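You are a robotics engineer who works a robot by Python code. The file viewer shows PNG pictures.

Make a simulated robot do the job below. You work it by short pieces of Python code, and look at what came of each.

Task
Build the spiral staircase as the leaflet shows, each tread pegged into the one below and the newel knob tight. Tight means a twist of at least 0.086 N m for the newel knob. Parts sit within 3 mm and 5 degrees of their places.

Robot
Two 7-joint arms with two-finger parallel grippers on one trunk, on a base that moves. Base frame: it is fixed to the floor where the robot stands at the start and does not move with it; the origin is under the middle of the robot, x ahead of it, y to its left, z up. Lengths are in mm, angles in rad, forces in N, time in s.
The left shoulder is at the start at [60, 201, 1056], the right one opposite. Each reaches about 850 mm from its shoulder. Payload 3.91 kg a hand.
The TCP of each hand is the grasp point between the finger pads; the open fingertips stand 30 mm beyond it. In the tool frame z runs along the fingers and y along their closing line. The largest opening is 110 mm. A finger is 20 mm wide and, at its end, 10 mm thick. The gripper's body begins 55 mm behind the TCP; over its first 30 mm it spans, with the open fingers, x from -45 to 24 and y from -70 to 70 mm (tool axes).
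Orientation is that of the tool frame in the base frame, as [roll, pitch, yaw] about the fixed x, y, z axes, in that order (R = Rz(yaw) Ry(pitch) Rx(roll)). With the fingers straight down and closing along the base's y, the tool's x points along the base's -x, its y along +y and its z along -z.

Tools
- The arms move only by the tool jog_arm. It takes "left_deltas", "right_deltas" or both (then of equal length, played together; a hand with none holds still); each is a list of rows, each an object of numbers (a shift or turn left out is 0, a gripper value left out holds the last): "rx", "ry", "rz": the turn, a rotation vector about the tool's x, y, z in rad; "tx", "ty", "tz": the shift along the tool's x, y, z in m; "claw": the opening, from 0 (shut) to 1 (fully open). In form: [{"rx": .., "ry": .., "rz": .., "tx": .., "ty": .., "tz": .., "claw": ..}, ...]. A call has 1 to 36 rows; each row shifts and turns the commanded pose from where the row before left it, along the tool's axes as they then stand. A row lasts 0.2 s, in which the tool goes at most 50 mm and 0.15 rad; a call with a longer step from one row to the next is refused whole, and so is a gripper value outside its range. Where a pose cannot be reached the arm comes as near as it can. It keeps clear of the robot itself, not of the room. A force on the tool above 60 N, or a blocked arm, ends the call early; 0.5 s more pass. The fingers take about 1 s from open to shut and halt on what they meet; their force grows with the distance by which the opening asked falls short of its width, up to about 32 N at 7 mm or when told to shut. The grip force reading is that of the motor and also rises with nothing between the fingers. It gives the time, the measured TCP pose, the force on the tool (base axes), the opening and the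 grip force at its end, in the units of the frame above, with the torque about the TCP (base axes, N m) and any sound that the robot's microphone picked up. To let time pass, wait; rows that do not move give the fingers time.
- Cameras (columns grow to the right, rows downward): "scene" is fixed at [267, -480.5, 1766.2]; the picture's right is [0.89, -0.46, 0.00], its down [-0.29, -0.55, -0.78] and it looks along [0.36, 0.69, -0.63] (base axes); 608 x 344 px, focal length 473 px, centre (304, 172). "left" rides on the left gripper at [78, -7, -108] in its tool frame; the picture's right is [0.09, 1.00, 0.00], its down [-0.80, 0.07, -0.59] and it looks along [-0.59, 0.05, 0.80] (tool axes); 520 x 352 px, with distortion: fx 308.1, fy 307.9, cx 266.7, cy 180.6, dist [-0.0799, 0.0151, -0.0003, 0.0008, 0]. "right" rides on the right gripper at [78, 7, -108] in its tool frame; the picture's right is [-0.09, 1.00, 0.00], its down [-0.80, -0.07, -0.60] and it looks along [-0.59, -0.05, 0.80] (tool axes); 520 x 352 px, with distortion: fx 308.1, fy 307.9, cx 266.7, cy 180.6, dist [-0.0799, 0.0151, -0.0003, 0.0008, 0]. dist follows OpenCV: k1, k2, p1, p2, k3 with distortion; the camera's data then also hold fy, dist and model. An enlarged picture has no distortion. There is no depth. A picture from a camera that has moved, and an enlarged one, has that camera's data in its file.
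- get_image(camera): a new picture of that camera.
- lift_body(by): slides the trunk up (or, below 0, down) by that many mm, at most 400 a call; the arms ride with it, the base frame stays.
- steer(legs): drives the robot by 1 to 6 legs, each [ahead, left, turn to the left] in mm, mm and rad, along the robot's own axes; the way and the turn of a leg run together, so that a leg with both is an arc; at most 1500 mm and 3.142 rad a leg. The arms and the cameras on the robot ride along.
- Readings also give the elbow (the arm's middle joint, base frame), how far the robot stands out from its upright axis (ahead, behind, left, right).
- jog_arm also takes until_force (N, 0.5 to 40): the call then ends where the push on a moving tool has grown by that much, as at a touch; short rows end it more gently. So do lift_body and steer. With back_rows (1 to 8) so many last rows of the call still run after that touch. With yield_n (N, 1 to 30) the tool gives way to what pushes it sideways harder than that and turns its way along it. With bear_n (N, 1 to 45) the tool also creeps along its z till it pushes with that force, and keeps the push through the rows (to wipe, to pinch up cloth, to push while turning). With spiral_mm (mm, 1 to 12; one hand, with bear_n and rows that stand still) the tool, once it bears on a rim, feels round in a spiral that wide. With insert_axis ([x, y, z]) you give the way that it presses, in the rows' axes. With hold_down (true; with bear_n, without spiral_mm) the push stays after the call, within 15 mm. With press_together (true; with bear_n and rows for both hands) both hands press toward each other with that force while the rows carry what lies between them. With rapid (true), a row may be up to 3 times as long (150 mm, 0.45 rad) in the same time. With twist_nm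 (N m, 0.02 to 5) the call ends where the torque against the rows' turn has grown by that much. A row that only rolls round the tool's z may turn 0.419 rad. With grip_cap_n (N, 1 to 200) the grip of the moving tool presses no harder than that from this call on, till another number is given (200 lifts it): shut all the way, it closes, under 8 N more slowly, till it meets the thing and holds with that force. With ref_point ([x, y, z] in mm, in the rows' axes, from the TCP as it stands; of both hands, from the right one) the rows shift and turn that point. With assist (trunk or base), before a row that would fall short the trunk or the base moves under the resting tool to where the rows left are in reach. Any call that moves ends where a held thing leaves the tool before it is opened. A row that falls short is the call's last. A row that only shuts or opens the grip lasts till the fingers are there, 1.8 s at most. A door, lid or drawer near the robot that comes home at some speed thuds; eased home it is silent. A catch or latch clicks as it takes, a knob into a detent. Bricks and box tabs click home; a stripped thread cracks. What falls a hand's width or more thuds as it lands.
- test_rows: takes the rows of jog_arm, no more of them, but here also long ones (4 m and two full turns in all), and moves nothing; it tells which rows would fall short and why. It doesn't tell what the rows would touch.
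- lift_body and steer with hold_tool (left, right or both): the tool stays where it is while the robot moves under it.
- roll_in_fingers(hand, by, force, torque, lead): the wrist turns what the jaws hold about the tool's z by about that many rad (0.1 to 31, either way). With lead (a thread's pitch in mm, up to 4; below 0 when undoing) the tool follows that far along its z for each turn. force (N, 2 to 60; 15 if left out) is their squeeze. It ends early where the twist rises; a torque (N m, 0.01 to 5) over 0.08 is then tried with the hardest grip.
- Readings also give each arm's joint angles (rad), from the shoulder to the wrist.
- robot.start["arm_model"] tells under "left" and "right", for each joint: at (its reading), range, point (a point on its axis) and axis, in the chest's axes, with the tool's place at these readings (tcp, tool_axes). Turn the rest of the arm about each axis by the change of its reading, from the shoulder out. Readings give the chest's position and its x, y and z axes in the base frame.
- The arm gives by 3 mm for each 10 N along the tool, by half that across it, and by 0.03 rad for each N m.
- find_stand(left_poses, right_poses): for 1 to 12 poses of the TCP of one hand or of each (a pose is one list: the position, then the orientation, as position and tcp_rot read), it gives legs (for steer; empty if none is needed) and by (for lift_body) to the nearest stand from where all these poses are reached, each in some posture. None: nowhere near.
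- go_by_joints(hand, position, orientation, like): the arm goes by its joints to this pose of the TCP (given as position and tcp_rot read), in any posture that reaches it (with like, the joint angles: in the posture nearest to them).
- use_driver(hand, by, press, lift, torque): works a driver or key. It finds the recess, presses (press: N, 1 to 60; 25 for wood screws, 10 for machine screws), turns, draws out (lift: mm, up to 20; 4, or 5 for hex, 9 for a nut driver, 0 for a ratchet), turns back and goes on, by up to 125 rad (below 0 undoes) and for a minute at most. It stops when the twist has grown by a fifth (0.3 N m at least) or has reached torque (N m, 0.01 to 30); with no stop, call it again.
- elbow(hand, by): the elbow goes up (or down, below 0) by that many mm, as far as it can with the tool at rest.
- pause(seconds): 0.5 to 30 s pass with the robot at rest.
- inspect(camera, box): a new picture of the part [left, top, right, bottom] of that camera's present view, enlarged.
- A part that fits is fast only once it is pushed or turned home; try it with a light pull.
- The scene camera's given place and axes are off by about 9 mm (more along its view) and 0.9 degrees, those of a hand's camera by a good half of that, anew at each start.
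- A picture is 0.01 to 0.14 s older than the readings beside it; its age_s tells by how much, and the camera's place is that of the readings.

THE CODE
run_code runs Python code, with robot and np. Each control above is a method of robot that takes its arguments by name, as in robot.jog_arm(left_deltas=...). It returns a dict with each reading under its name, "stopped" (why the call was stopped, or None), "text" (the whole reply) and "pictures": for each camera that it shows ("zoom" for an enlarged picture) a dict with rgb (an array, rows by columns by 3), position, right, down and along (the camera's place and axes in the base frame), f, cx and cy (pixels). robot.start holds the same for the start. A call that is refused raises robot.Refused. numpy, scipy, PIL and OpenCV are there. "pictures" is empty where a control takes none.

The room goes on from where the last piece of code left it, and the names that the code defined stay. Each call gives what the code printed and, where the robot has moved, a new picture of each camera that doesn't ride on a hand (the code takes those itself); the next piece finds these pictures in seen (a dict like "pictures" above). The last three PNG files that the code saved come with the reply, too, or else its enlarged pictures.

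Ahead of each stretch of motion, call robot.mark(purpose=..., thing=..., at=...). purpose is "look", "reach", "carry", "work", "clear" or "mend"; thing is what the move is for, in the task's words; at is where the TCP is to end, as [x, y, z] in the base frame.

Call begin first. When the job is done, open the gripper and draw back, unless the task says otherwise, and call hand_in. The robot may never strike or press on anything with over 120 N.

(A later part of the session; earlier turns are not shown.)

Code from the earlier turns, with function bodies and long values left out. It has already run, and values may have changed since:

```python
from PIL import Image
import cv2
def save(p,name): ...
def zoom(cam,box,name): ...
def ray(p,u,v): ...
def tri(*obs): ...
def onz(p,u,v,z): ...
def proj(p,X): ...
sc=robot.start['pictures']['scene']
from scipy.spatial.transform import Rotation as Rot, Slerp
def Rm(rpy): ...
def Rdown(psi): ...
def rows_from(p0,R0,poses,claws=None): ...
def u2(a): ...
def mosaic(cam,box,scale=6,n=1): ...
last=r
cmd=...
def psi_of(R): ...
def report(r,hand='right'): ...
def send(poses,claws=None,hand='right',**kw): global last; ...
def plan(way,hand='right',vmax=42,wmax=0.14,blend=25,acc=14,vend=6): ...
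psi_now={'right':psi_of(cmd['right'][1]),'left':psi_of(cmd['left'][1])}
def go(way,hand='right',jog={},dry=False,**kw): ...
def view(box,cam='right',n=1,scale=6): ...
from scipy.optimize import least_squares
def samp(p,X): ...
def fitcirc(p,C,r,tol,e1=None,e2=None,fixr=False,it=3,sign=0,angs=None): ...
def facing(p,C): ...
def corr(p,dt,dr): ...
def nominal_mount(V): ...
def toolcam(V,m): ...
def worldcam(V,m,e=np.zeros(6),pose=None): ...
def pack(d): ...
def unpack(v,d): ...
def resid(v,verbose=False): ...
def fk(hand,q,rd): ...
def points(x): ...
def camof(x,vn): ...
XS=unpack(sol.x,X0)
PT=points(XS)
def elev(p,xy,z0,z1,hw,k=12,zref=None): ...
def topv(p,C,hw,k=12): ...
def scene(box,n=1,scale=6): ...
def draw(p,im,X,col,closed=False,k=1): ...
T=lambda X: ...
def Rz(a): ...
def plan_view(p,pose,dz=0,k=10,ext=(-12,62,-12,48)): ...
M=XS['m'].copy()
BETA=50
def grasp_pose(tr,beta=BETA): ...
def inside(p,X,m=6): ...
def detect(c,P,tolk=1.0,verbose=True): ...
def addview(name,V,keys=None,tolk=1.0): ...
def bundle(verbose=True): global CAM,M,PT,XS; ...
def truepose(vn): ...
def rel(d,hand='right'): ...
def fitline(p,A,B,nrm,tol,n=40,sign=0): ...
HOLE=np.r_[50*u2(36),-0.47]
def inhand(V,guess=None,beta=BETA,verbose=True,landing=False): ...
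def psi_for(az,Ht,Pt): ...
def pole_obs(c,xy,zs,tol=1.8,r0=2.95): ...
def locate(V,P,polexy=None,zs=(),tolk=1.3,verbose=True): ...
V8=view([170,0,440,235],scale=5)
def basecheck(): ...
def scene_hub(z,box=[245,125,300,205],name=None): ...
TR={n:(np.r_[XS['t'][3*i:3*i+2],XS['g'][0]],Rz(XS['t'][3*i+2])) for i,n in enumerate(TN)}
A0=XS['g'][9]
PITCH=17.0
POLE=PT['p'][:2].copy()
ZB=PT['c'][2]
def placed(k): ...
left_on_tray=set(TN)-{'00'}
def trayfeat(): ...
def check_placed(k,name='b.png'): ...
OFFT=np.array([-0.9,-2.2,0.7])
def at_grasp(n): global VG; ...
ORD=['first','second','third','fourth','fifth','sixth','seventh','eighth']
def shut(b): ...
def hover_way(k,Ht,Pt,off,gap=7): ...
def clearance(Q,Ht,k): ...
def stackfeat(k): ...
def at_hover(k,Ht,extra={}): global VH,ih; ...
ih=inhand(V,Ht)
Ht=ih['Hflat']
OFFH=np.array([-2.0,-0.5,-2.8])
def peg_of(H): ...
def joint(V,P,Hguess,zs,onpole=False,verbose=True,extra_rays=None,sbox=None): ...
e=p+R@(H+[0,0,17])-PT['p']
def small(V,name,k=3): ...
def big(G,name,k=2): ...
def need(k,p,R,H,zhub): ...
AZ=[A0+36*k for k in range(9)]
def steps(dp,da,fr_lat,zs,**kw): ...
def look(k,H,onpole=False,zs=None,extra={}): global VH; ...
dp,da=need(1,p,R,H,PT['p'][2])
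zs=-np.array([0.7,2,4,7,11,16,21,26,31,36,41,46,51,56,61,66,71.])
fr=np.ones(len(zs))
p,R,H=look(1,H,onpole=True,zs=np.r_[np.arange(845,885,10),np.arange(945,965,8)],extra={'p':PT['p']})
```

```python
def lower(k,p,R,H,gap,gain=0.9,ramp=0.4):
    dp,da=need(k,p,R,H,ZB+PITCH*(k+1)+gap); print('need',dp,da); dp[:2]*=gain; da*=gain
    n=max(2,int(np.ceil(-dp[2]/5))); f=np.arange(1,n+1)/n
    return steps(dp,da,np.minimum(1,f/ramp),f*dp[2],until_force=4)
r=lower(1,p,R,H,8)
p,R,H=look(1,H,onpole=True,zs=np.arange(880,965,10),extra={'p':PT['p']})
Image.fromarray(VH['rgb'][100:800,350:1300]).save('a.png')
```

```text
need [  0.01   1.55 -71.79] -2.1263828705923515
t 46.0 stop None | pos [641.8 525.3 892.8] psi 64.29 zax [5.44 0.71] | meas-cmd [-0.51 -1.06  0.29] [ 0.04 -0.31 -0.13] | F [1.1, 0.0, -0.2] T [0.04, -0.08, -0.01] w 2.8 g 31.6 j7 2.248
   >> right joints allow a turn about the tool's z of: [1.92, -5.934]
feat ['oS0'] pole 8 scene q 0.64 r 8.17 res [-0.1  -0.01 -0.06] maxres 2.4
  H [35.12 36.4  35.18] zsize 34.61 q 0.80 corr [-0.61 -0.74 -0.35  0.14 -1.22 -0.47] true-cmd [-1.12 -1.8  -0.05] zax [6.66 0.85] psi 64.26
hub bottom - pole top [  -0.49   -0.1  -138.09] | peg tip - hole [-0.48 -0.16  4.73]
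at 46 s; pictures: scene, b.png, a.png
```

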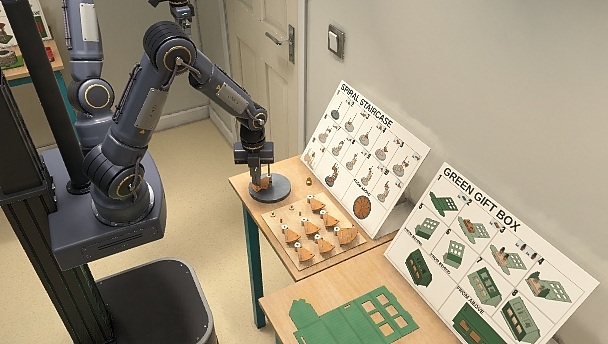

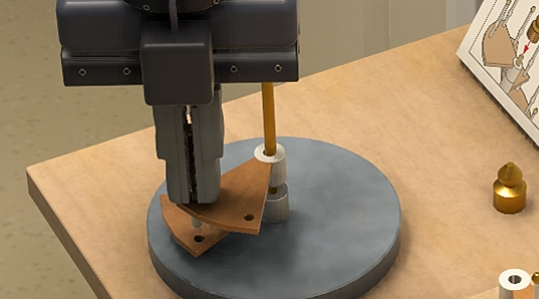

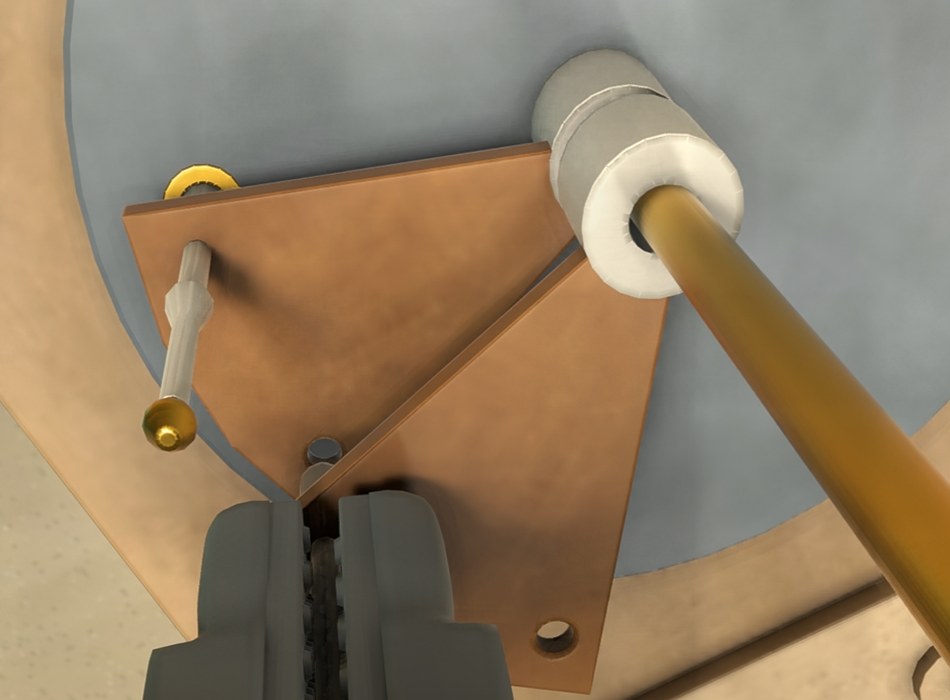

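```python
def press(k,p,R,H,gain=0.7,force=7):
    global ih
    dp,da=need(k,p,R,H,ZB+PITCH*(k+1)); dp[:2]*=gain; da*=gain; g=-dp[2]; print('need',dp,da)
    robot.mark(purpose='work',thing=NAME[k],at=(p+dp).tolist())
    zs=-np.r_[np.linspace(g/4,g,4),g+1,g+2,g+3,g+4]; c0=cmd['right'][0].copy()
    r=steps(dp,da,[0.7,1,1,1,1,1,1,1],zs,until_force=force)
    u,v=proj(corr(sc,XS['S0'][:3],XS['S0'][3:]/1000),np.r_[POLE,ZB+PITCH*(k+1)])[0]
    X,G=scene_hub(ZB+PITCH*(k+1),box=[u-35,v-25,u+35,v+25],name='b.png'); print('hub over its place by %.2f'%(X[2]-ZB-PITCH*(k+1)))
    V=view([170,0,440,235],scale=5); Image.fromarray(V['rgb'][150:900,250:1200]).resize((633,500)).save('a.png')
    C,rr,q=fitcirc(toolcam(V,M),H,7.96,2.5,sign=-1,it=5); print('hub in tool',C,'was',H,'r %.2f'%rr)
    cmd['right'][0][2]=c0[2]-g-0.5
    return r,V
NAME=[o+' tread' for o in ORD]+['landing tread']
r,V=press(1,p,R,H)
```

```text
need [ 0.37  0.11 -8.06] -0.04471085471311653
t 48.1 stop stopped in row 8 (right hand): the force on the tool changed by as much as was asked; the commanded pose now lies on the row's line, as far along as the tool got | pos [641.9 525.  884.8] psi 64.00 zax [4.11 0.22] | meas-cmd [-0.78 -1.48  4.35] [ 0.01 -0.24 -0.38] | F [2.0, -0.7, 0.1] T [0.0, -0.03, -0.02] w 2.8 g 32.0 j7 2.251
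   >> right joints allow a turn about the tool's z of: [1.92, -5.934]
   >> stopped in row 8 (right hand): the force on the tool changed by as much as was asked; the commanded pose now lies on the row's line, as far along as the tool got
scene: hub top z 849.27 (above base 33.72) lateral [-0.59  0.24] r 8.01 q 0.65
hub over its place by -0.28
hub in tool [35.14 36.24 35.18] was [35.12 36.4  35.18] r 8.02
at 48 s; pictures: scene, b.png, a.png
```

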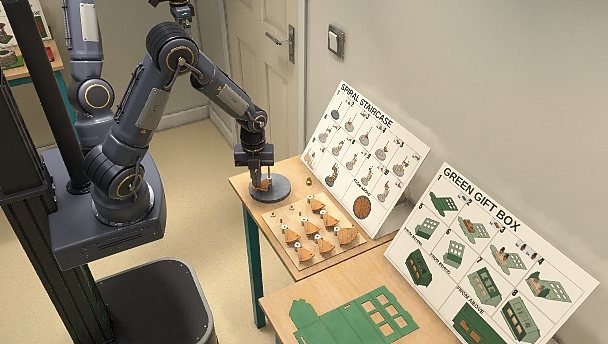

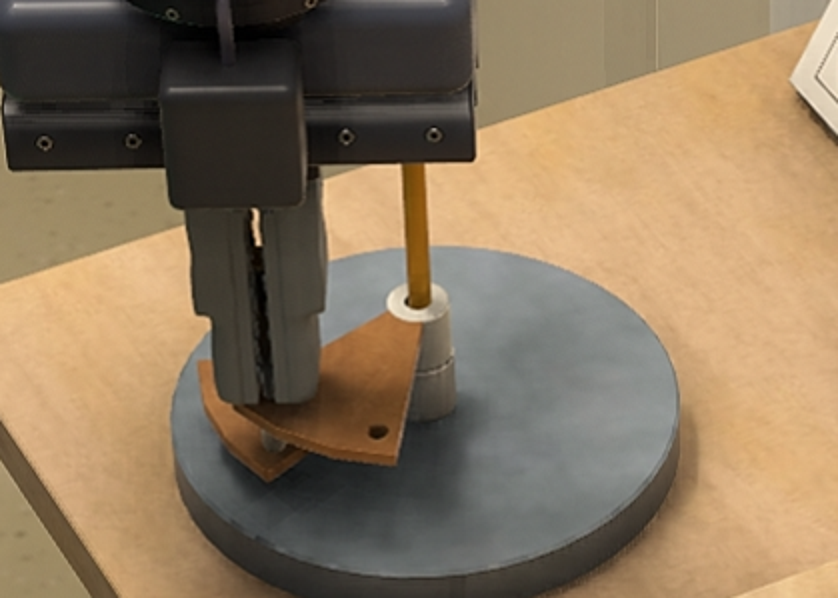

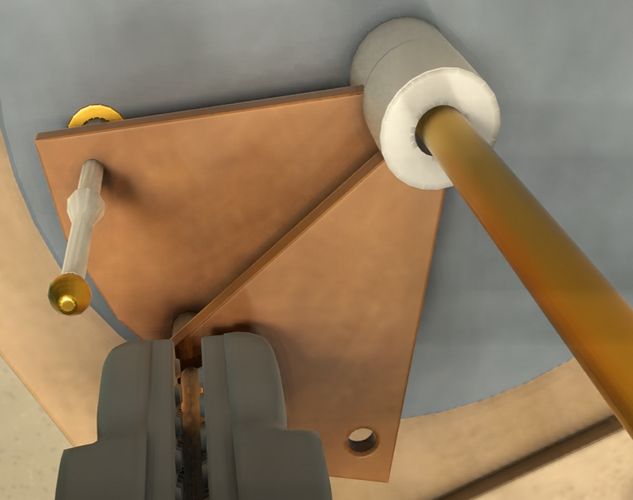

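```python
def hand_clear(Q,k,off=np.array([-1,-1,0.])):
    """least distance of fingers, body and camera to pole and balusters 0..k-1 along a plan"""
    obs=[(POLE,PT['p'][2],3)]+[(placed(j)['bS%d'%j][:2],placed(j)['bS%d'%j][2]+4,2.6) for j in range(k)]
    best=(1e9,); Qi=np.concatenate([np.linspace(a,b,5) for a,b in zip(Q[:-1],Q[1:])])
    for x in Qi:
        w=x[4]*55; boxes=[(-10,10,w,w+11,30),(-10,10,-w-11,-w,30),(-11,11,w,w+20,10),(-11,11,-w-20,-w,10),(-24,24,-58,58,-55),(-45,0,-18,18,-55),(70,112,-14,24,-94)]
        R=Rdown(x[3])
        for i,(xy,zt,rr) in enumerate(obs):
            t=R.T@(np.r_[xy,zt]-x[:3]-off)
            for bi,(x0,x1,y0,y1,zb) in enumerate(boxes):
                dl=max(np.hypot(max(x0-t[0],0,t[0]-x1),max(y0-t[1],0,t[1]-y1))-rr,0); dd=np.hypot(dl,max(t[2]-zb,0))
                if dd<best[0]: best=(round(dd,1),'obs',i,'box',bi,x[:4])
    return best
def next_pick(k,n,beta=BETA,gp=None,gpsi=None,dry=False,claw=0.16):
    """let go of tread k and go to tread n on the tray"""
    if gp is None: gp,gpsi=grasp_pose(TR[n],beta)
    c0=cmd['right'][0].copy(); a0=psi_now['right']
    zc=max(960,ZB+PITCH*(k+1)+49+30+14); g=gp-OFFT; d=(g-c0)[:2]
    way=[(np.r_[c0[:2],zc+4],a0,claw),(np.r_[c0[:2]+d*0.55,zc],a0+(gpsi-a0)*0.55,claw),(g+[0,0,85],gpsi,claw),(g,gpsi,claw)]
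    kw=dict(blend=[22,40,35],vend=3)
    Q=plan(way,**kw); print('clear',hand_clear(Q[3:],k+1),len(Q))
    if dry: print(Q); return
    robot.mark(purpose='clear',thing=NAME[k],at=way[0][0].tolist())
    send([rel([0,0,0])],[0.13])
    robot.mark(purpose='reach',thing=NAME[k+1],at=gp.tolist())
    return go(way,**kw)
def check_placed(k,name='b.png'):
    G=scene([243,128,300,205],n=2); P=placed(k); X=P['bS%d'%k]
    try:
        C,rr,q=fitcirc(G,X,2.52,1.0,*facing(G,X),it=4,fixr=True); print('scene: ball',k,'off',C-X,'q %.2f'%q)
        C,rr,q=fitcirc(G,P['hS%d'%k],7.98,1.5,sign=-1,it=4); print('scene: hub off',(C-P['hS%d'%k])[:2],'r %.2f q %.2f'%(rr,q))
        C,rr,q=fitcirc(G,PT['c'],65.8,2.0); print('scene: base moved',C[:2]-[689.38,539.2],'q %.2f'%q)
    except Exception as e: print(e)
    big(G,name,1.5)
OFFT=np.array([-0.8,-1.4,-1.5])
r=next_pick(1,'02'); b,h=at_grasp('02'); check_placed(1)
```

```text
clear (np.float64(27.2), 'obs', 0, 'box', 2, array([655.61, 510.16, 963.19,  70.92])) 15
t 48.9 stop None | pos [641.9 525.3 885.1] psi 64.34 zax [-0.53  0.26] | meas-cmd [-0.78 -1.18  1.15] [ 0.01  0.03 -0.03] | F [-0.3, 0.3, 0.2] T [0.02, 0.02, 0.02] w 14.7 g 0.1 j7 2.244
   >> right joints allow a turn about the tool's z of: [1.92, -5.934]
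t 52.3 stop None | pos [757.9 381.3 863.8] psi 123.13 zax [-5.49  0.  ] | meas-cmd [-0.39  0.78 -1.33] [0.   0.31 0.18] | F [0.9, -1.0, -0.2] T [0.01, 0.0, 0.01] w 17.7 g 0.2 j7 0.915
   >> right joints allow a turn about the tool's z of: [2.793, -4.363]
h02 r7.99 q1.00 d0.02; b02 r2.56 q0.85 d0.03; h11 r8.11 q0.56 d0.04; o11 r2.28 q0.97 d0.02; h12 r7.99 q0.75 d0.05
  pole []
  corr [-0.27 -1.88 -0.14 -0.4   0.99 -1.09] maxres 2.3 sd [0.07 0.07 0.12] 
  true [757.63 379.42 863.66] true-cmd [-0.66 -1.1  -1.46] zax [-6.48 -0.39] psi 123.07
ball in tool [ 1.84 -0.33 -7.4 ] seen [ 1.81 -0.33 -7.42] q 0.81 hub in tool [33.76 38.3  37.43]
scene: ball 1 off [ 0.28 -0.5  -0.46] q 0.34
scene: hub off [-0.68 -0.16] r 8.11 q 0.69
scene: base moved [-0.    0.03] q 0.92
at 52 s; pictures: scene, a.png, b.png
```

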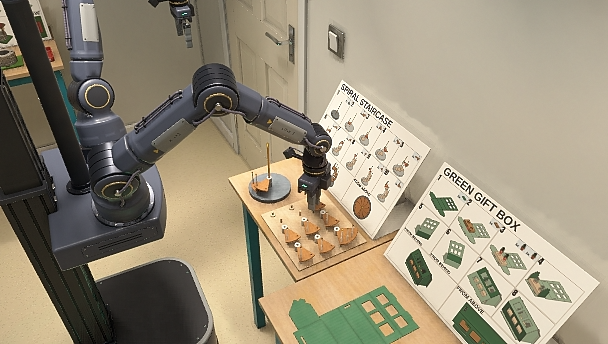

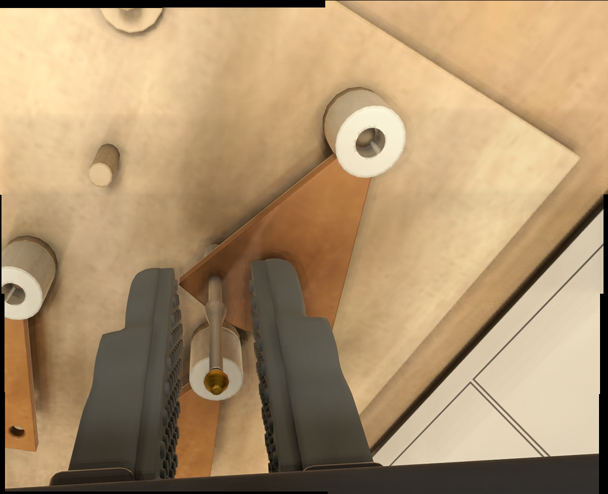

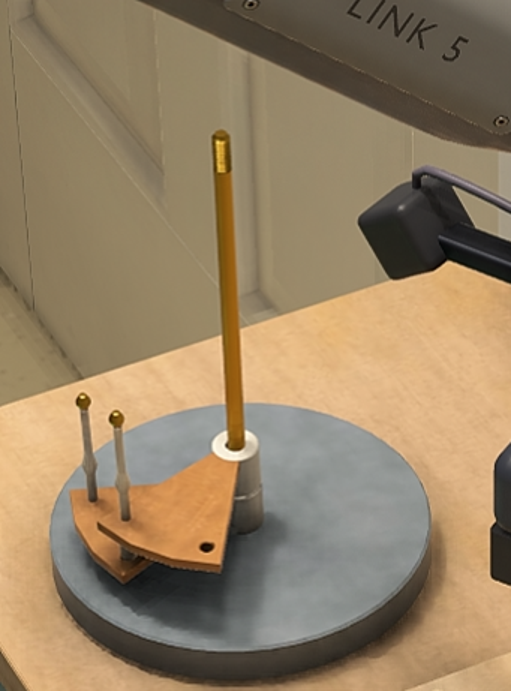

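```python
def shut(b):
    if abs(b[1])<0.9: return send([rel([0,0,0])],[0.0])
    R=cmd['right'][1]; q=rel(R@[0,np.clip((abs(b[1])-0.5)*np.sign(b[1]),-2.5,2.5),0]); return send([q,q],[0.11,0.0])
def hover_way(k,Ht,off,gap=13,ps=None):
    if ps is None: ps=psi_for(AZ[k],Ht,peg_of(Ht))%360
    tgt=PT['p']+[0,0,gap+17]-Rdown(ps)@Ht-off; c0=cmd['right'][0]; a0=psi_now['right']
    top=np.r_[c0[:2],c0[2]+105]; hi=tgt+[0,0,24]
    mid=np.r_[c0[:2]+0.5*(tgt-c0)[:2],hi[2]+2+(10 if k>5 else 0)]
    return [(top,a0,None),(mid,(a0+ps)/2,None),(hi,ps,None),(tgt,ps,None)],tgt,ps
def carry(k,n,b,h,ps=None):
    global H,p,R
    shut(b); left_on_tray.discard(n)
    V=view([230,20,400,190],scale=4); Ht=h-[0,b[1],0]; C,rr,q=fitcirc(toolcam(V,M),Ht,7.96,2.5,sign=-1,it=5); print('hub in tool',C,'r %.2f q %.2f'%(rr,q)); Ht=C
    way,tgt,ps=hover_way(k,Ht,OFFH,ps=ps); kw=dict(blend=[55,50,13],acc=11,vend=3); Q=plan(way,**kw)
    cl=clearance(Q,Ht,k); hc=hand_clear(Q,k); print('tread clear',cl,'hand clear',hc)
    assert cl[0]>7 and hc[0]>7
    robot.mark(purpose='carry',thing=NAME[k],at=np.r_[(tgt+OFFH)[:2],ZB+PITCH*(k+1)+Ht[2]].tolist())
    go(way,**kw); p,R,H=look(k,Ht)
OFFH=np.array([-0.9,-1.6,-0.5])
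carry(2,'02',b,h)
```

```text
t 53.1 stop None | pos [757.4 381.  864.7] psi 123.19 zax [-0.6  2. ] | meas-cmd [-0.89  0.48 -0.43] [0.11 0.03 0.24] | F [-0.8, -0.1, 0.7] T [0.0, -0.01, -0.02] w 2.6 g 31.8 j7 0.915
   >> right joints allow a turn about the tool's z of: [2.793, -4.363]
hub in tool [33.91 37.79 37.43] r 7.93 q 1.00
tread clear (np.float64(13.9), 0, array([ 661.48,  500.8 , 1046.63,  102.59])) hand clear (np.float64(49.9), 'obs', 0, 'box', 0, array([ 661.48,  500.8 , 1046.63,  102.59]))
t 55.9 stop None | pos [ 660.4  499.5 1047.3] psi 102.62 zax [1.66 4.47] | meas-cmd [-1.08 -1.3   0.67] [ 0.26 -0.09  0.03] | F [0.9, 0.1, -0.4] T [0.02, -0.01, -0.01] w 2.6 g 32.2 j7 1.593
   >> right joints allow a turn about the tool's z of: [2.618, -4.887]
feat ['h12', 'o12', 'hS1'] pole 8 scene q 0.33 r 6.63 res None maxres 1.9
  H [33.78 37.87 38.18] zsize 39.37 q 0.93 corr [-0.07 -0.63 -0.51  0.5   1.02 -1.07] true-cmd [-1.14 -1.93  0.16] zax [0.64 4.96] psi 102.56
hub bottom - pole top [-0.07 -0.19 13.13] | peg tip - hole [ -0.21  -0.11 139.07]
at 56 s; pictures: scene, a.png, b.png
```

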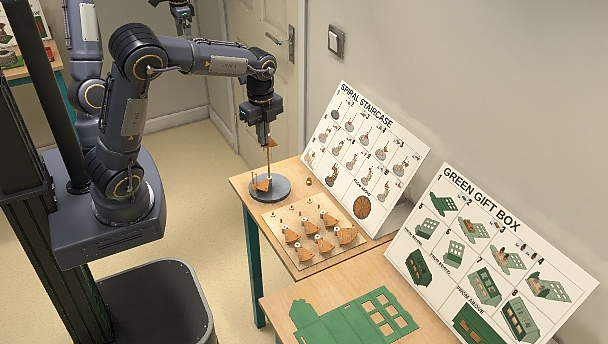

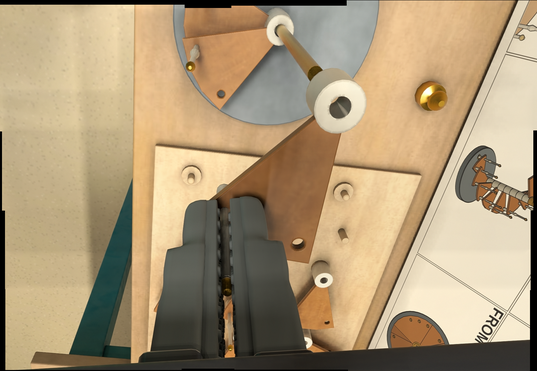

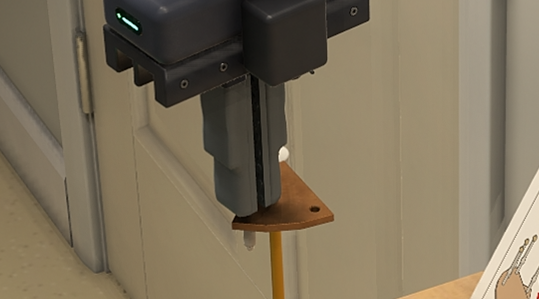

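```python
VK1=VH
def thread(k,p,R,H,gap=8):
    dp,da=need(k,p,R,H,ZB+PITCH*(k+1)+gap); print('need',dp,da)
    lat=np.linalg.norm(dp[:2]); dp[:2]*=max(0,lat-0.25)/lat*0.9
    if abs(da)<0.3: da=0
    D=-dp[2]; zs=[3,6.5,10,13,16,20]; n=max(1,int(np.ceil((D-20)/5))); zs=np.r_[zs,20+(D-20)*np.arange(1,n+1)/n]
    return steps(dp,da,np.minimum(1,zs/8),-zs,until_force=4)
r=thread(2,p,R,H)
p,R,H=look(2,H,onpole=True,zs=np.arange(895,965,10),extra={'p':PT['p']})
Image.fromarray(VH['rgb'][100:800,350:1300]).resize((712,525)).save('a.png')
```

```text
need [   0.21    0.14 -134.29] 0.1760727411190146
t 62.3 stop None | pos [661.5 499.  911.2] psi 102.62 zax [2.63 4.69] | meas-cmd [ 0.02 -1.8  -1.14] [ 0.27 -0.15  0.03] | F [1.5, 1.6, 0.9] T [0.03, -0.06, -0.04] w 2.6 g 32.0 j7 1.6
   >> right joints allow a turn about the tool's z of: [2.618, -5.236]
feat ['bS1'] pole 7 scene q 0.21 r 7.68 res None maxres 5.4
  H [34.45 37.4  37.9 ] zsize 38.01 q 0.82 corr [-0.63 -0.99 -4.82  2.46 -1.6  -0.72] true-cmd [-0.61 -2.79 -5.96] zax [4.23 7.15] psi 102.58
hub bottom - pole top [   0.04   -0.36 -126.8 ] | peg tip - hole [ 0.5  -0.7  -1.06]
at 62 s; pictures: scene, b.png, a.png
```

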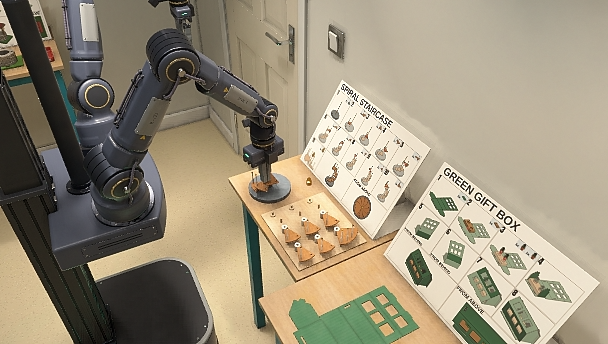

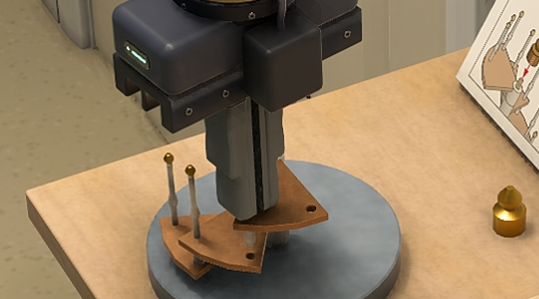

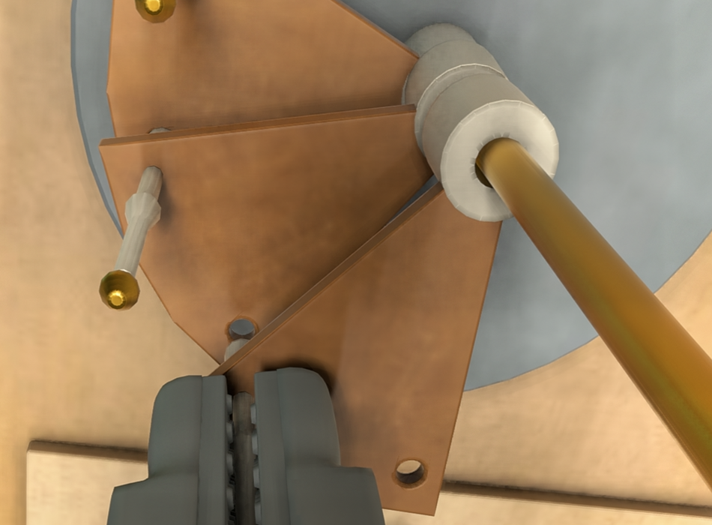

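```python
def peg_vs_hole(k,V,H,gap=None,show='a.png'):
    tc=toolcam(V,M); p,R=V['tcp']
    if gap is None: gap=0.5*(p[2]+V['cmd'][0][2]-0.5)-H[2]-(ZB+PITCH*(k+1))
    Pg=peg_of(H) if k<8 else PEG8; X=Pg+[0,0,17+gap+0.47]
    best=None
    for dx in (-1,0,1):
      for dy in (-1,0,1):
        C,rr,q=fitcirc(tc,X+[dx,dy,0],2.87,0.45,fixr=True,it=3,angs=np.arange(-115,116,3))
        C2,r2,q2=fitcirc(tc,X+[dx,dy,0.65],2.2,0.45,fixr=True,it=3,angs=np.arange(-115,116,3))
        if best is None or q+q2>best[0] and np.linalg.norm((C-C2)[:2])<0.35: best=(q+q2,C,C2,q,q2)
    _,C,C2,q,q2=best; Cm=(C+C2)/2; e=Pg[:2]-Cm[:2]
    print('gap %.1f'%gap,'hole rim',C,'q %.2f'%q,'bore',C2,'q %.2f'%q2,'peg - hole (tool)',e,'(base)',(R@np.r_[e,0])[:2])
    im=V['rgb'].copy(); th=np.linspace(0,2*np.pi,40); ring=np.c_[np.cos(th),np.sin(th),0*th]
    u,v=proj(tc,C)[0].astype(int); cr=cv2.resize(im[v-60:v+70,u-70:u+70],None,fx=4,fy=4,interpolation=cv2.INTER_CUBIC); t2=dict(tc,cx=tc['cx']-(u-70),cy=tc['cy']-(v-60))
    draw(t2,cr,C+2.87*ring,(0,255,0),True,4); draw(t2,cr,Pg+[0,0,17]+3*ring,(0,0,255),True,4); Image.fromarray(cr).save(show)
    return e,gap
e,gap=peg_vs_hole(2,VH,H)
G=scene([255,170,285,195],n=3); im=cv2.resize(G['rgb'],None,fx=4,fy=4,interpolation=cv2.INTER_CUBIC); X=placed(1)['oS1']; C,rr,q=fitcirc(G,X,2.3,0.8,fixr=True); print(C-X,q)
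draw(G,im,[C,C+[0,0,3],C+[0,0,12]],(0,255,0),False,4); Image.fromarray(im).save('b.png')
```

```text
gap 7.1 hole rim [ 2.21  0.3  62.44] q 0.74 bore [ 2.09  0.18 63.09] q 0.87 peg - hole (tool) [-0.7  -0.44] (base) [-0.28 -0.78]
[1.28 0.33 0.  ] 0.48333333333333334
at 62 s; pictures: a.png, b.png
```

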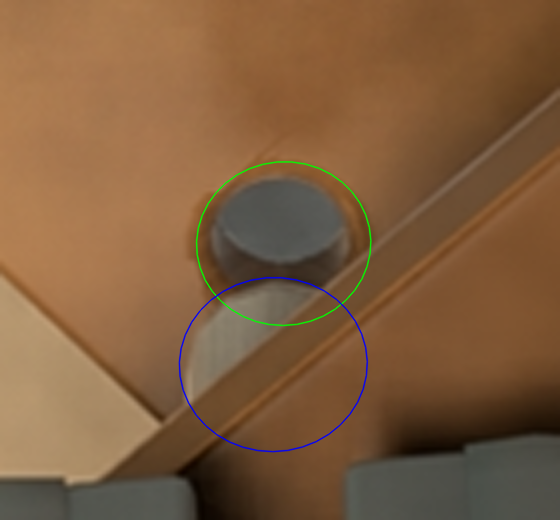

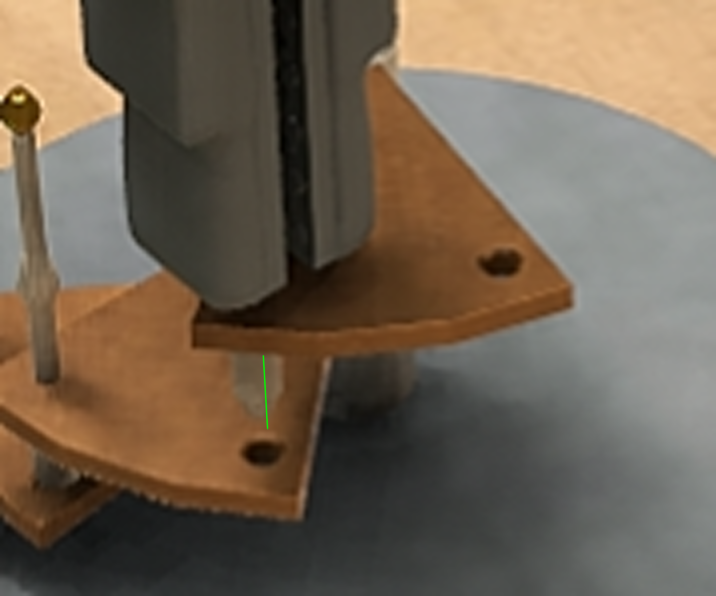

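```python
def press(k,lat,g,H,force=7):
    robot.mark(purpose='work',thing=NAME[k],at=(np.array(last['right_position'])+np.r_[lat,-g]).tolist())
    zs=-np.r_[np.linspace(g/4,g,4),g+1,g+2,g+3,g+4,g+5]; c0=cmd['right'][0].copy()
    r=steps(np.r_[lat,0],0,[0.7]+[1]*8,zs,until_force=force)
    print('hub top by TCP reading, over its place: %.2f'%(r['right_position'][2]-H[2]-ZB-PITCH*(k+1)))
    u,v=proj(corr(sc,XS['S0'][:3],XS['S0'][3:]/1000),np.r_[POLE,ZB+PITCH*(k+1)])[0]
    X,G=scene_hub(ZB+PITCH*(k+1),box=[u-35,v-25,u+35,v+25],name='b.png'); print('hub over its place by %.2f'%(X[2]-ZB-PITCH*(k+1)))
    V=view([170,0,440,235],scale=5); Image.fromarray(V['rgb'][150:900,250:1200]).resize((633,500)).save('a.png')
    C,rr,q=fitcirc(toolcam(V,M),H,7.96,2.5,sign=-1,it=5); print('hub in tool',C,'was',H,'r %.2f'%rr)
    cmd['right'][0][2]=0.5*(c0[2]-g)+0.5*(r['right_position'][2]+0.3)
    return r,V
r,V=press(2,np.array([0.3,0.5]),gap,H)
```

```text
t 64.1 stop stopped in row 7 (right hand): the force on the tool changed by as much as was asked; the commanded pose now lies on the row's line, as far along as the tool got | pos [660.9 499.5 905.9] psi 102.44 zax [-0.36 -1.1 ] | meas-cmd [-0.88 -1.8   5.63] [-0.06  0.02 -0.14] | F [-0.7, -2.8, 1.5] T [-0.11, 0.02, -0.09] w 2.6 g 32.2 j7 1.611
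   >> right joints allow a turn about the tool's z of: [2.618, -5.236]
   >> stopped in row 7 (right hand): the force on the tool changed by as much as was asked; the commanded pose now lies on the row's line, as far along as the tool got
hub top by TCP reading, over its place: 1.45
scene: hub top z 868.38 (above base 52.84) lateral [ 1.3  -0.54] r 7.80 q 0.28
hub over its place by 1.84
hub in tool [34.38 37.42 37.9 ] was [34.45 37.4  37.9 ] r 7.98
at 64 s; pictures: scene, b.png, a.png
```

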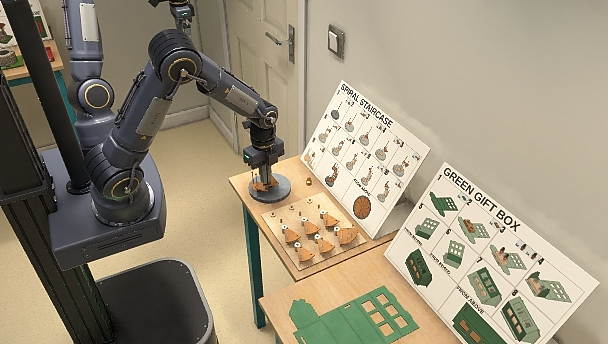

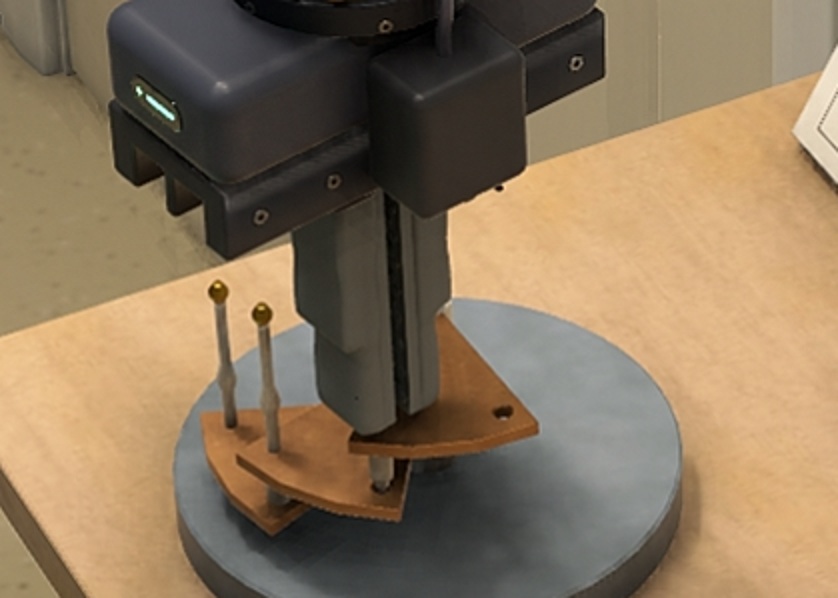

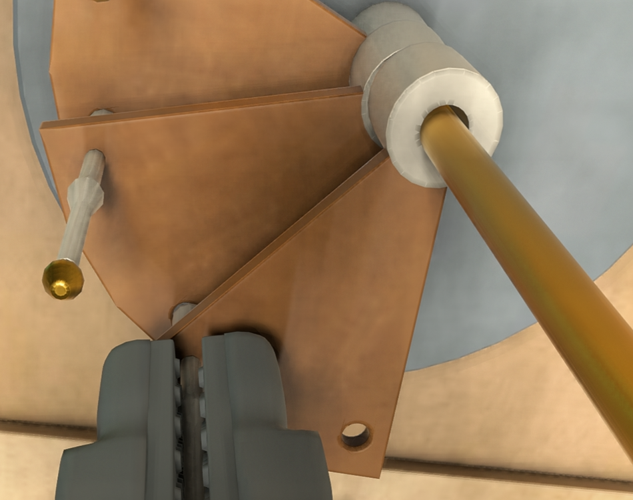

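```python
G=scene([255,170,285,195],n=4); im=cv2.resize(G['rgb'],None,fx=5,fy=5,interpolation=cv2.INTER_CUBIC); Image.fromarray(im).save('b.png')
C,rr,q=fitcirc(G,placed(2)['oS2'],2.3,1.5,it=4); print('hole of held tread vs place',C-placed(2)['oS2'],rr,q)
for j in (0,1):
    X=placed(j)['bS%d'%j]; print(fitcirc(G,X,2.52,1.0,*facing(G,X),it=4,fixr=True)[0]-X)
V=view([200,60,340,160],scale=6,n=2); Image.fromarray(V['rgb']).save('a.png')
```

```text
hole of held tread vs place [0.9  1.25 0.  ] 2.3720566682364335 0.9
[0.67 1.42 1.96]
[ 2.05 -0.1   0.79]
at 64 s; pictures: b.png, a.png
```

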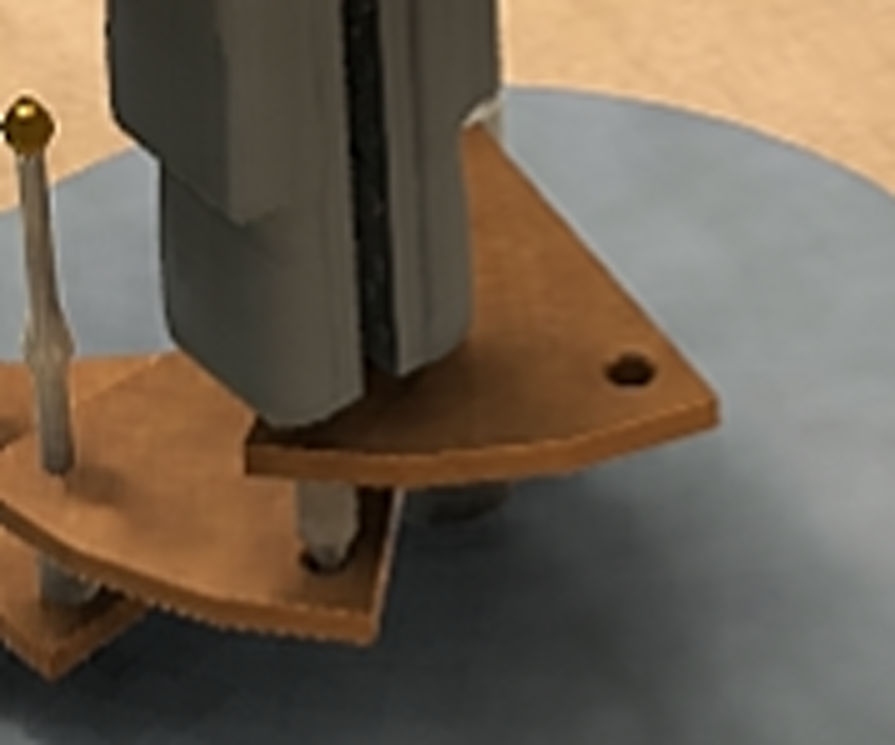

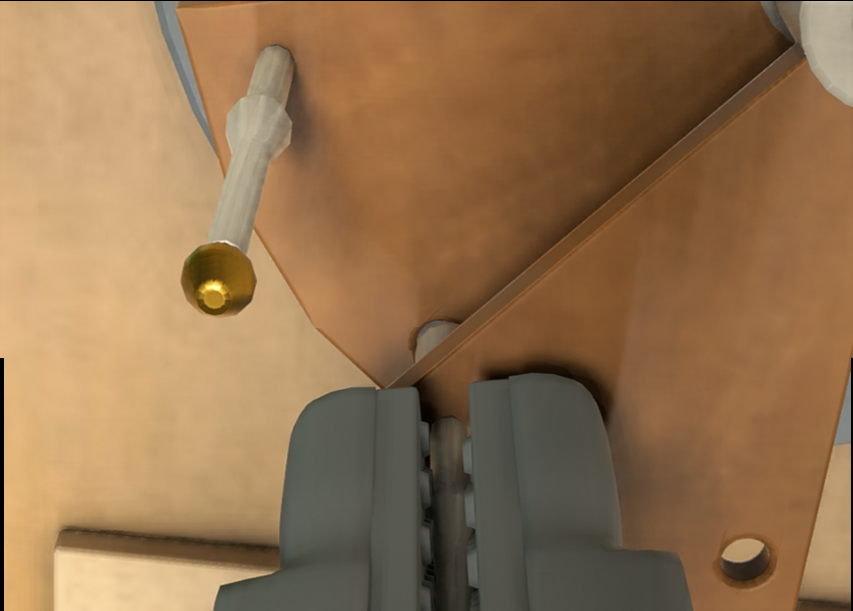

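```python
c0=cmd['right'][0].copy()
r=steps(np.array([-0.1,-0.3,0]),0,[1]*6,-np.array([0.8,1.6,2.4,3.2,4,4.8]),until_force=8)
G=scene([255,170,285,195],n=4); im=cv2.resize(G['rgb'],None,fx=5,fy=5,interpolation=cv2.INTER_CUBIC); Image.fromarray(im).save('b.png')
C,rr,q=fitcirc(G,placed(2)['oS2'],2.3,1.5,it=4); print('hole of held tread vs place',C-placed(2)['oS2'],rr,q)
V=view([170,0,440,235],scale=5); Image.fromarray(V['rgb'][150:900,250:1200]).save('a.png')
print(fitcirc(toolcam(V,M),H,7.96,2.5,sign=-1,it=5))
```

```text
t 65.9 stop stopped in row 6 (right hand): the force on the tool changed by as much as was asked; the commanded pose now lies on the row's line, as far along as the tool got | pos [660.8 499.6 905.8] psi 102.56 zax [ 0.8  -0.85] | meas-cmd [-0.88 -1.4   4.87] [-0.05 -0.05 -0.03] | F [0.1, -3.3, 1.2] T [-0.1, 0.0, -0.08] w 2.6 g 31.5 j7 1.609
   >> right joints allow a turn about the tool's z of: [2.618, -5.236]
   >> stopped in row 6 (right hand): the force on the tool changed by as much as was asked; the commanded pose now lies on the row's line, as far along as the tool got
hole of held tread vs place [0.71 1.14 0.  ] 2.2509963164857356 0.9166666666666666
(array([34.22, 37.56, 37.9 ]), np.float64(7.982582576675013), 0.85)
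at 66 s; pictures: scene, b.png, a.png
```

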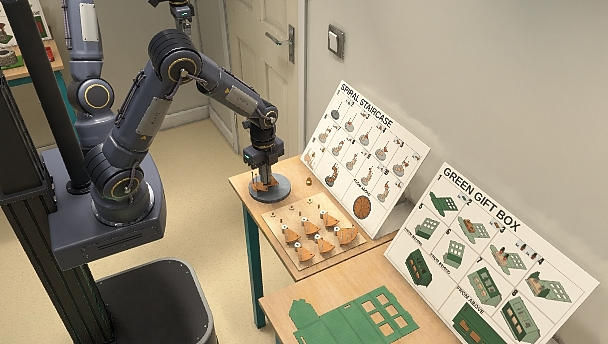

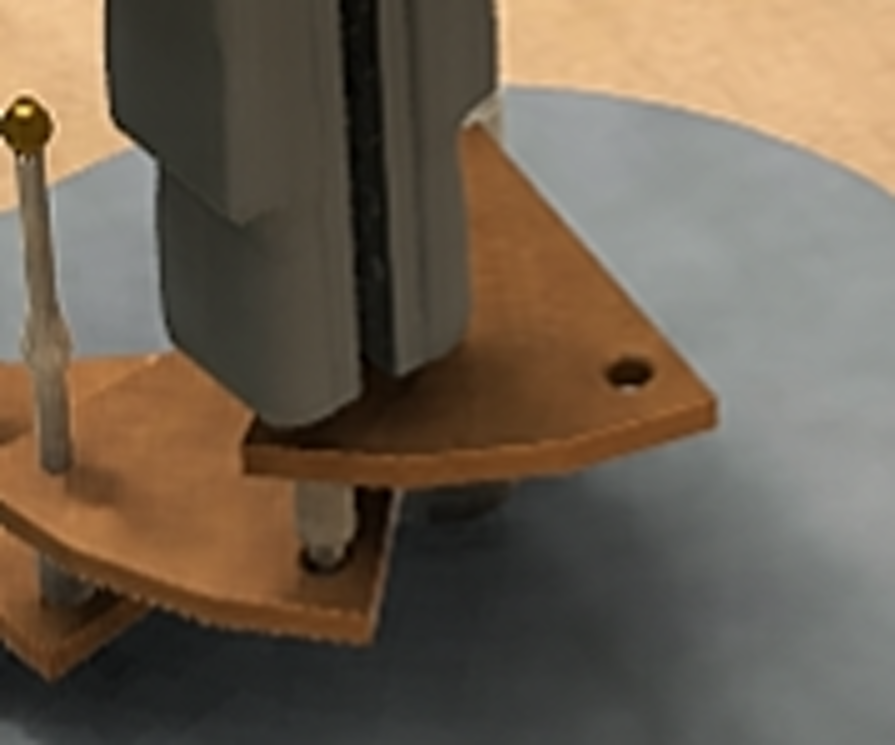

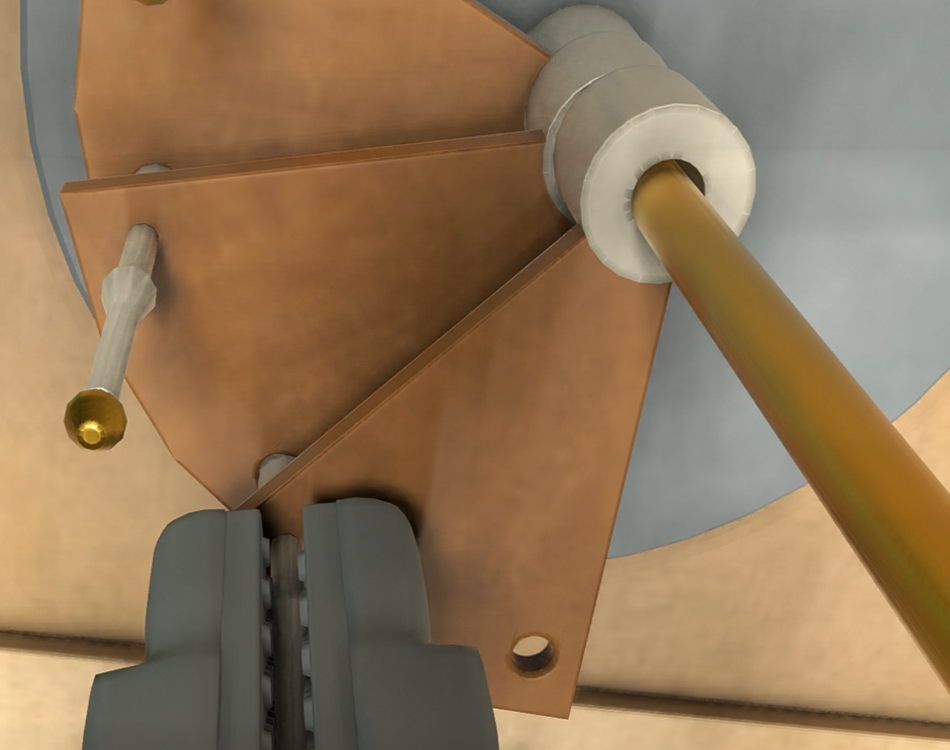

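```python
OUT=np.array([[8,-2.6,0]]+[np.r_[58*u2(a),0] for a in(-6,10,26,42)]+[[4.7,6.7,0]])+[0,0,-0.47]
th=np.linspace(0,2*np.pi,40); RING=np.c_[np.cos(th),np.sin(th),0*th]
def overlay(G,ks,k=5,name='b.png'):
    im=cv2.resize(G['rgb'],None,fx=k,fy=k,interpolation=cv2.INTER_CUBIC)
    for j in ks:
        c=np.r_[POLE,ZB+PITCH*(j+1)];Rj=Rz(AZ[j]);T=lambda X:c+np.array(X)@Rj.T
        draw(G,im,T(OUT),(0,255,0),False,k); draw(G,im,T(HOLE+2.3*RING),(0,255,255),True,k); draw(G,im,T(8*RING),(0,255,0),True,k)
        X=T([50,0,45]); e1,e2=facing(G,X); draw(G,im,X+2.6*(RING[:,:1]*e1+RING[:,1:2]*e2),(255,0,0),True,k)
    Image.fromarray(im).save(name)
G=scene([248,165,285,195],n=4); overlay(G,[0,1,2])
```

```text
at 66 s; pictures: b.png
```

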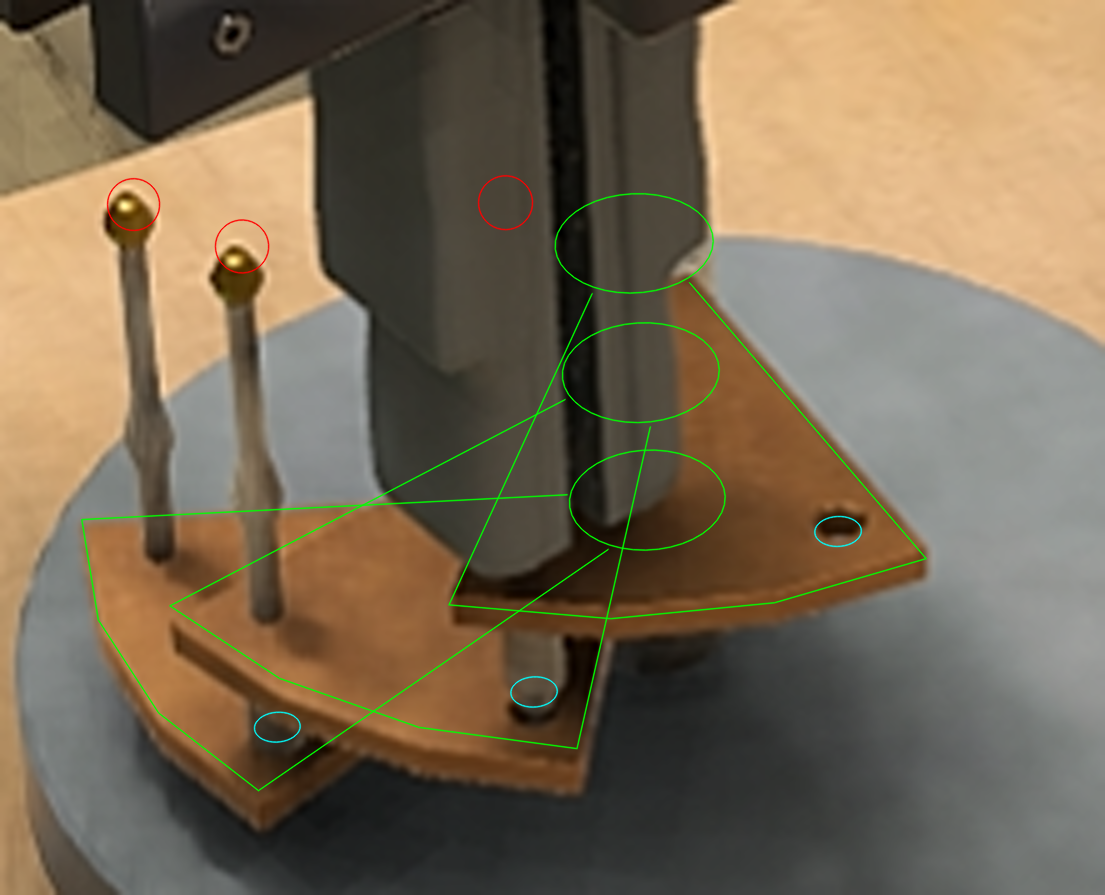

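```python
cmd['right'][0][2]=905.6
def check_placed(k,name='b.png',box=[243,128,300,205]):
    G=scene(box,n=2); C,rr,q=fitcirc(G,PT['c'],65.8,2.0); print('scene: base moved',C[:2]-[689.38,539.2],'q %.2f'%q)
    overlay(G,range(max(0,k-1),k+1),k=2.4,name=name)
r=next_pick(2,'10'); b,h=at_grasp('10'); check_placed(2)
```

```text
clear (np.float64(39.0), 'obs', 3, 'box', 0, array([654.93, 449.28, 962.11, 107.9 ])) 12
t 66.8 stop None | pos [661.2 501.3 904. ] psi 102.56 zax [-0.36 -1.1 ] | meas-cmd [-0.48  0.3  -1.6 ] [-0.06  0.02 -0.03] | F [0.3, 0.3, 0.1] T [-0.02, -0.01, 0.0] w 14.9 g 0.2 j7 1.613
   >> right joints allow a turn about the tool's z of: [2.618, -5.236]
t 69.6 stop None | pos [634.8 299.6 860.6] psi 123.24 zax [3.55 1.13] | meas-cmd [-0.97 -2.68 -4.53] [ 0.06 -0.2   0.25] | F [0.2, 0.5, 0.0] T [0.0, 0.02, 0.03] w 17.4 g 0.0 j7 0.691
   >> right joints allow a turn about the tool's z of: [3.316, -4.189]
h10 r7.98 q1.00 d0.10; b10 r2.56 q0.82 d0.06; h11 r8.05 q0.64 d0.06; o11 r2.27 q0.97 d0.04; h20 r7.90 q0.70 d0.08
  pole []
  corr [-0.56 -0.13 -0.05 -0.45  0.02 -1.48] maxres 1.9 sd [0.09 0.1  0.17] 
  true [634.24 299.47 860.55] true-cmd [-1.53 -2.81 -4.58] zax [3.53 0.68] psi 123.16
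ball in tool [  2.76   1.41 -10.53] seen [  2.8    1.43 -10.5 ] q 0.82 hub in tool [34.86 39.67 34.5 ]
scene: base moved [-0.06  0.06] q 0.47
at 70 s; pictures: scene, a.png, b.png
```

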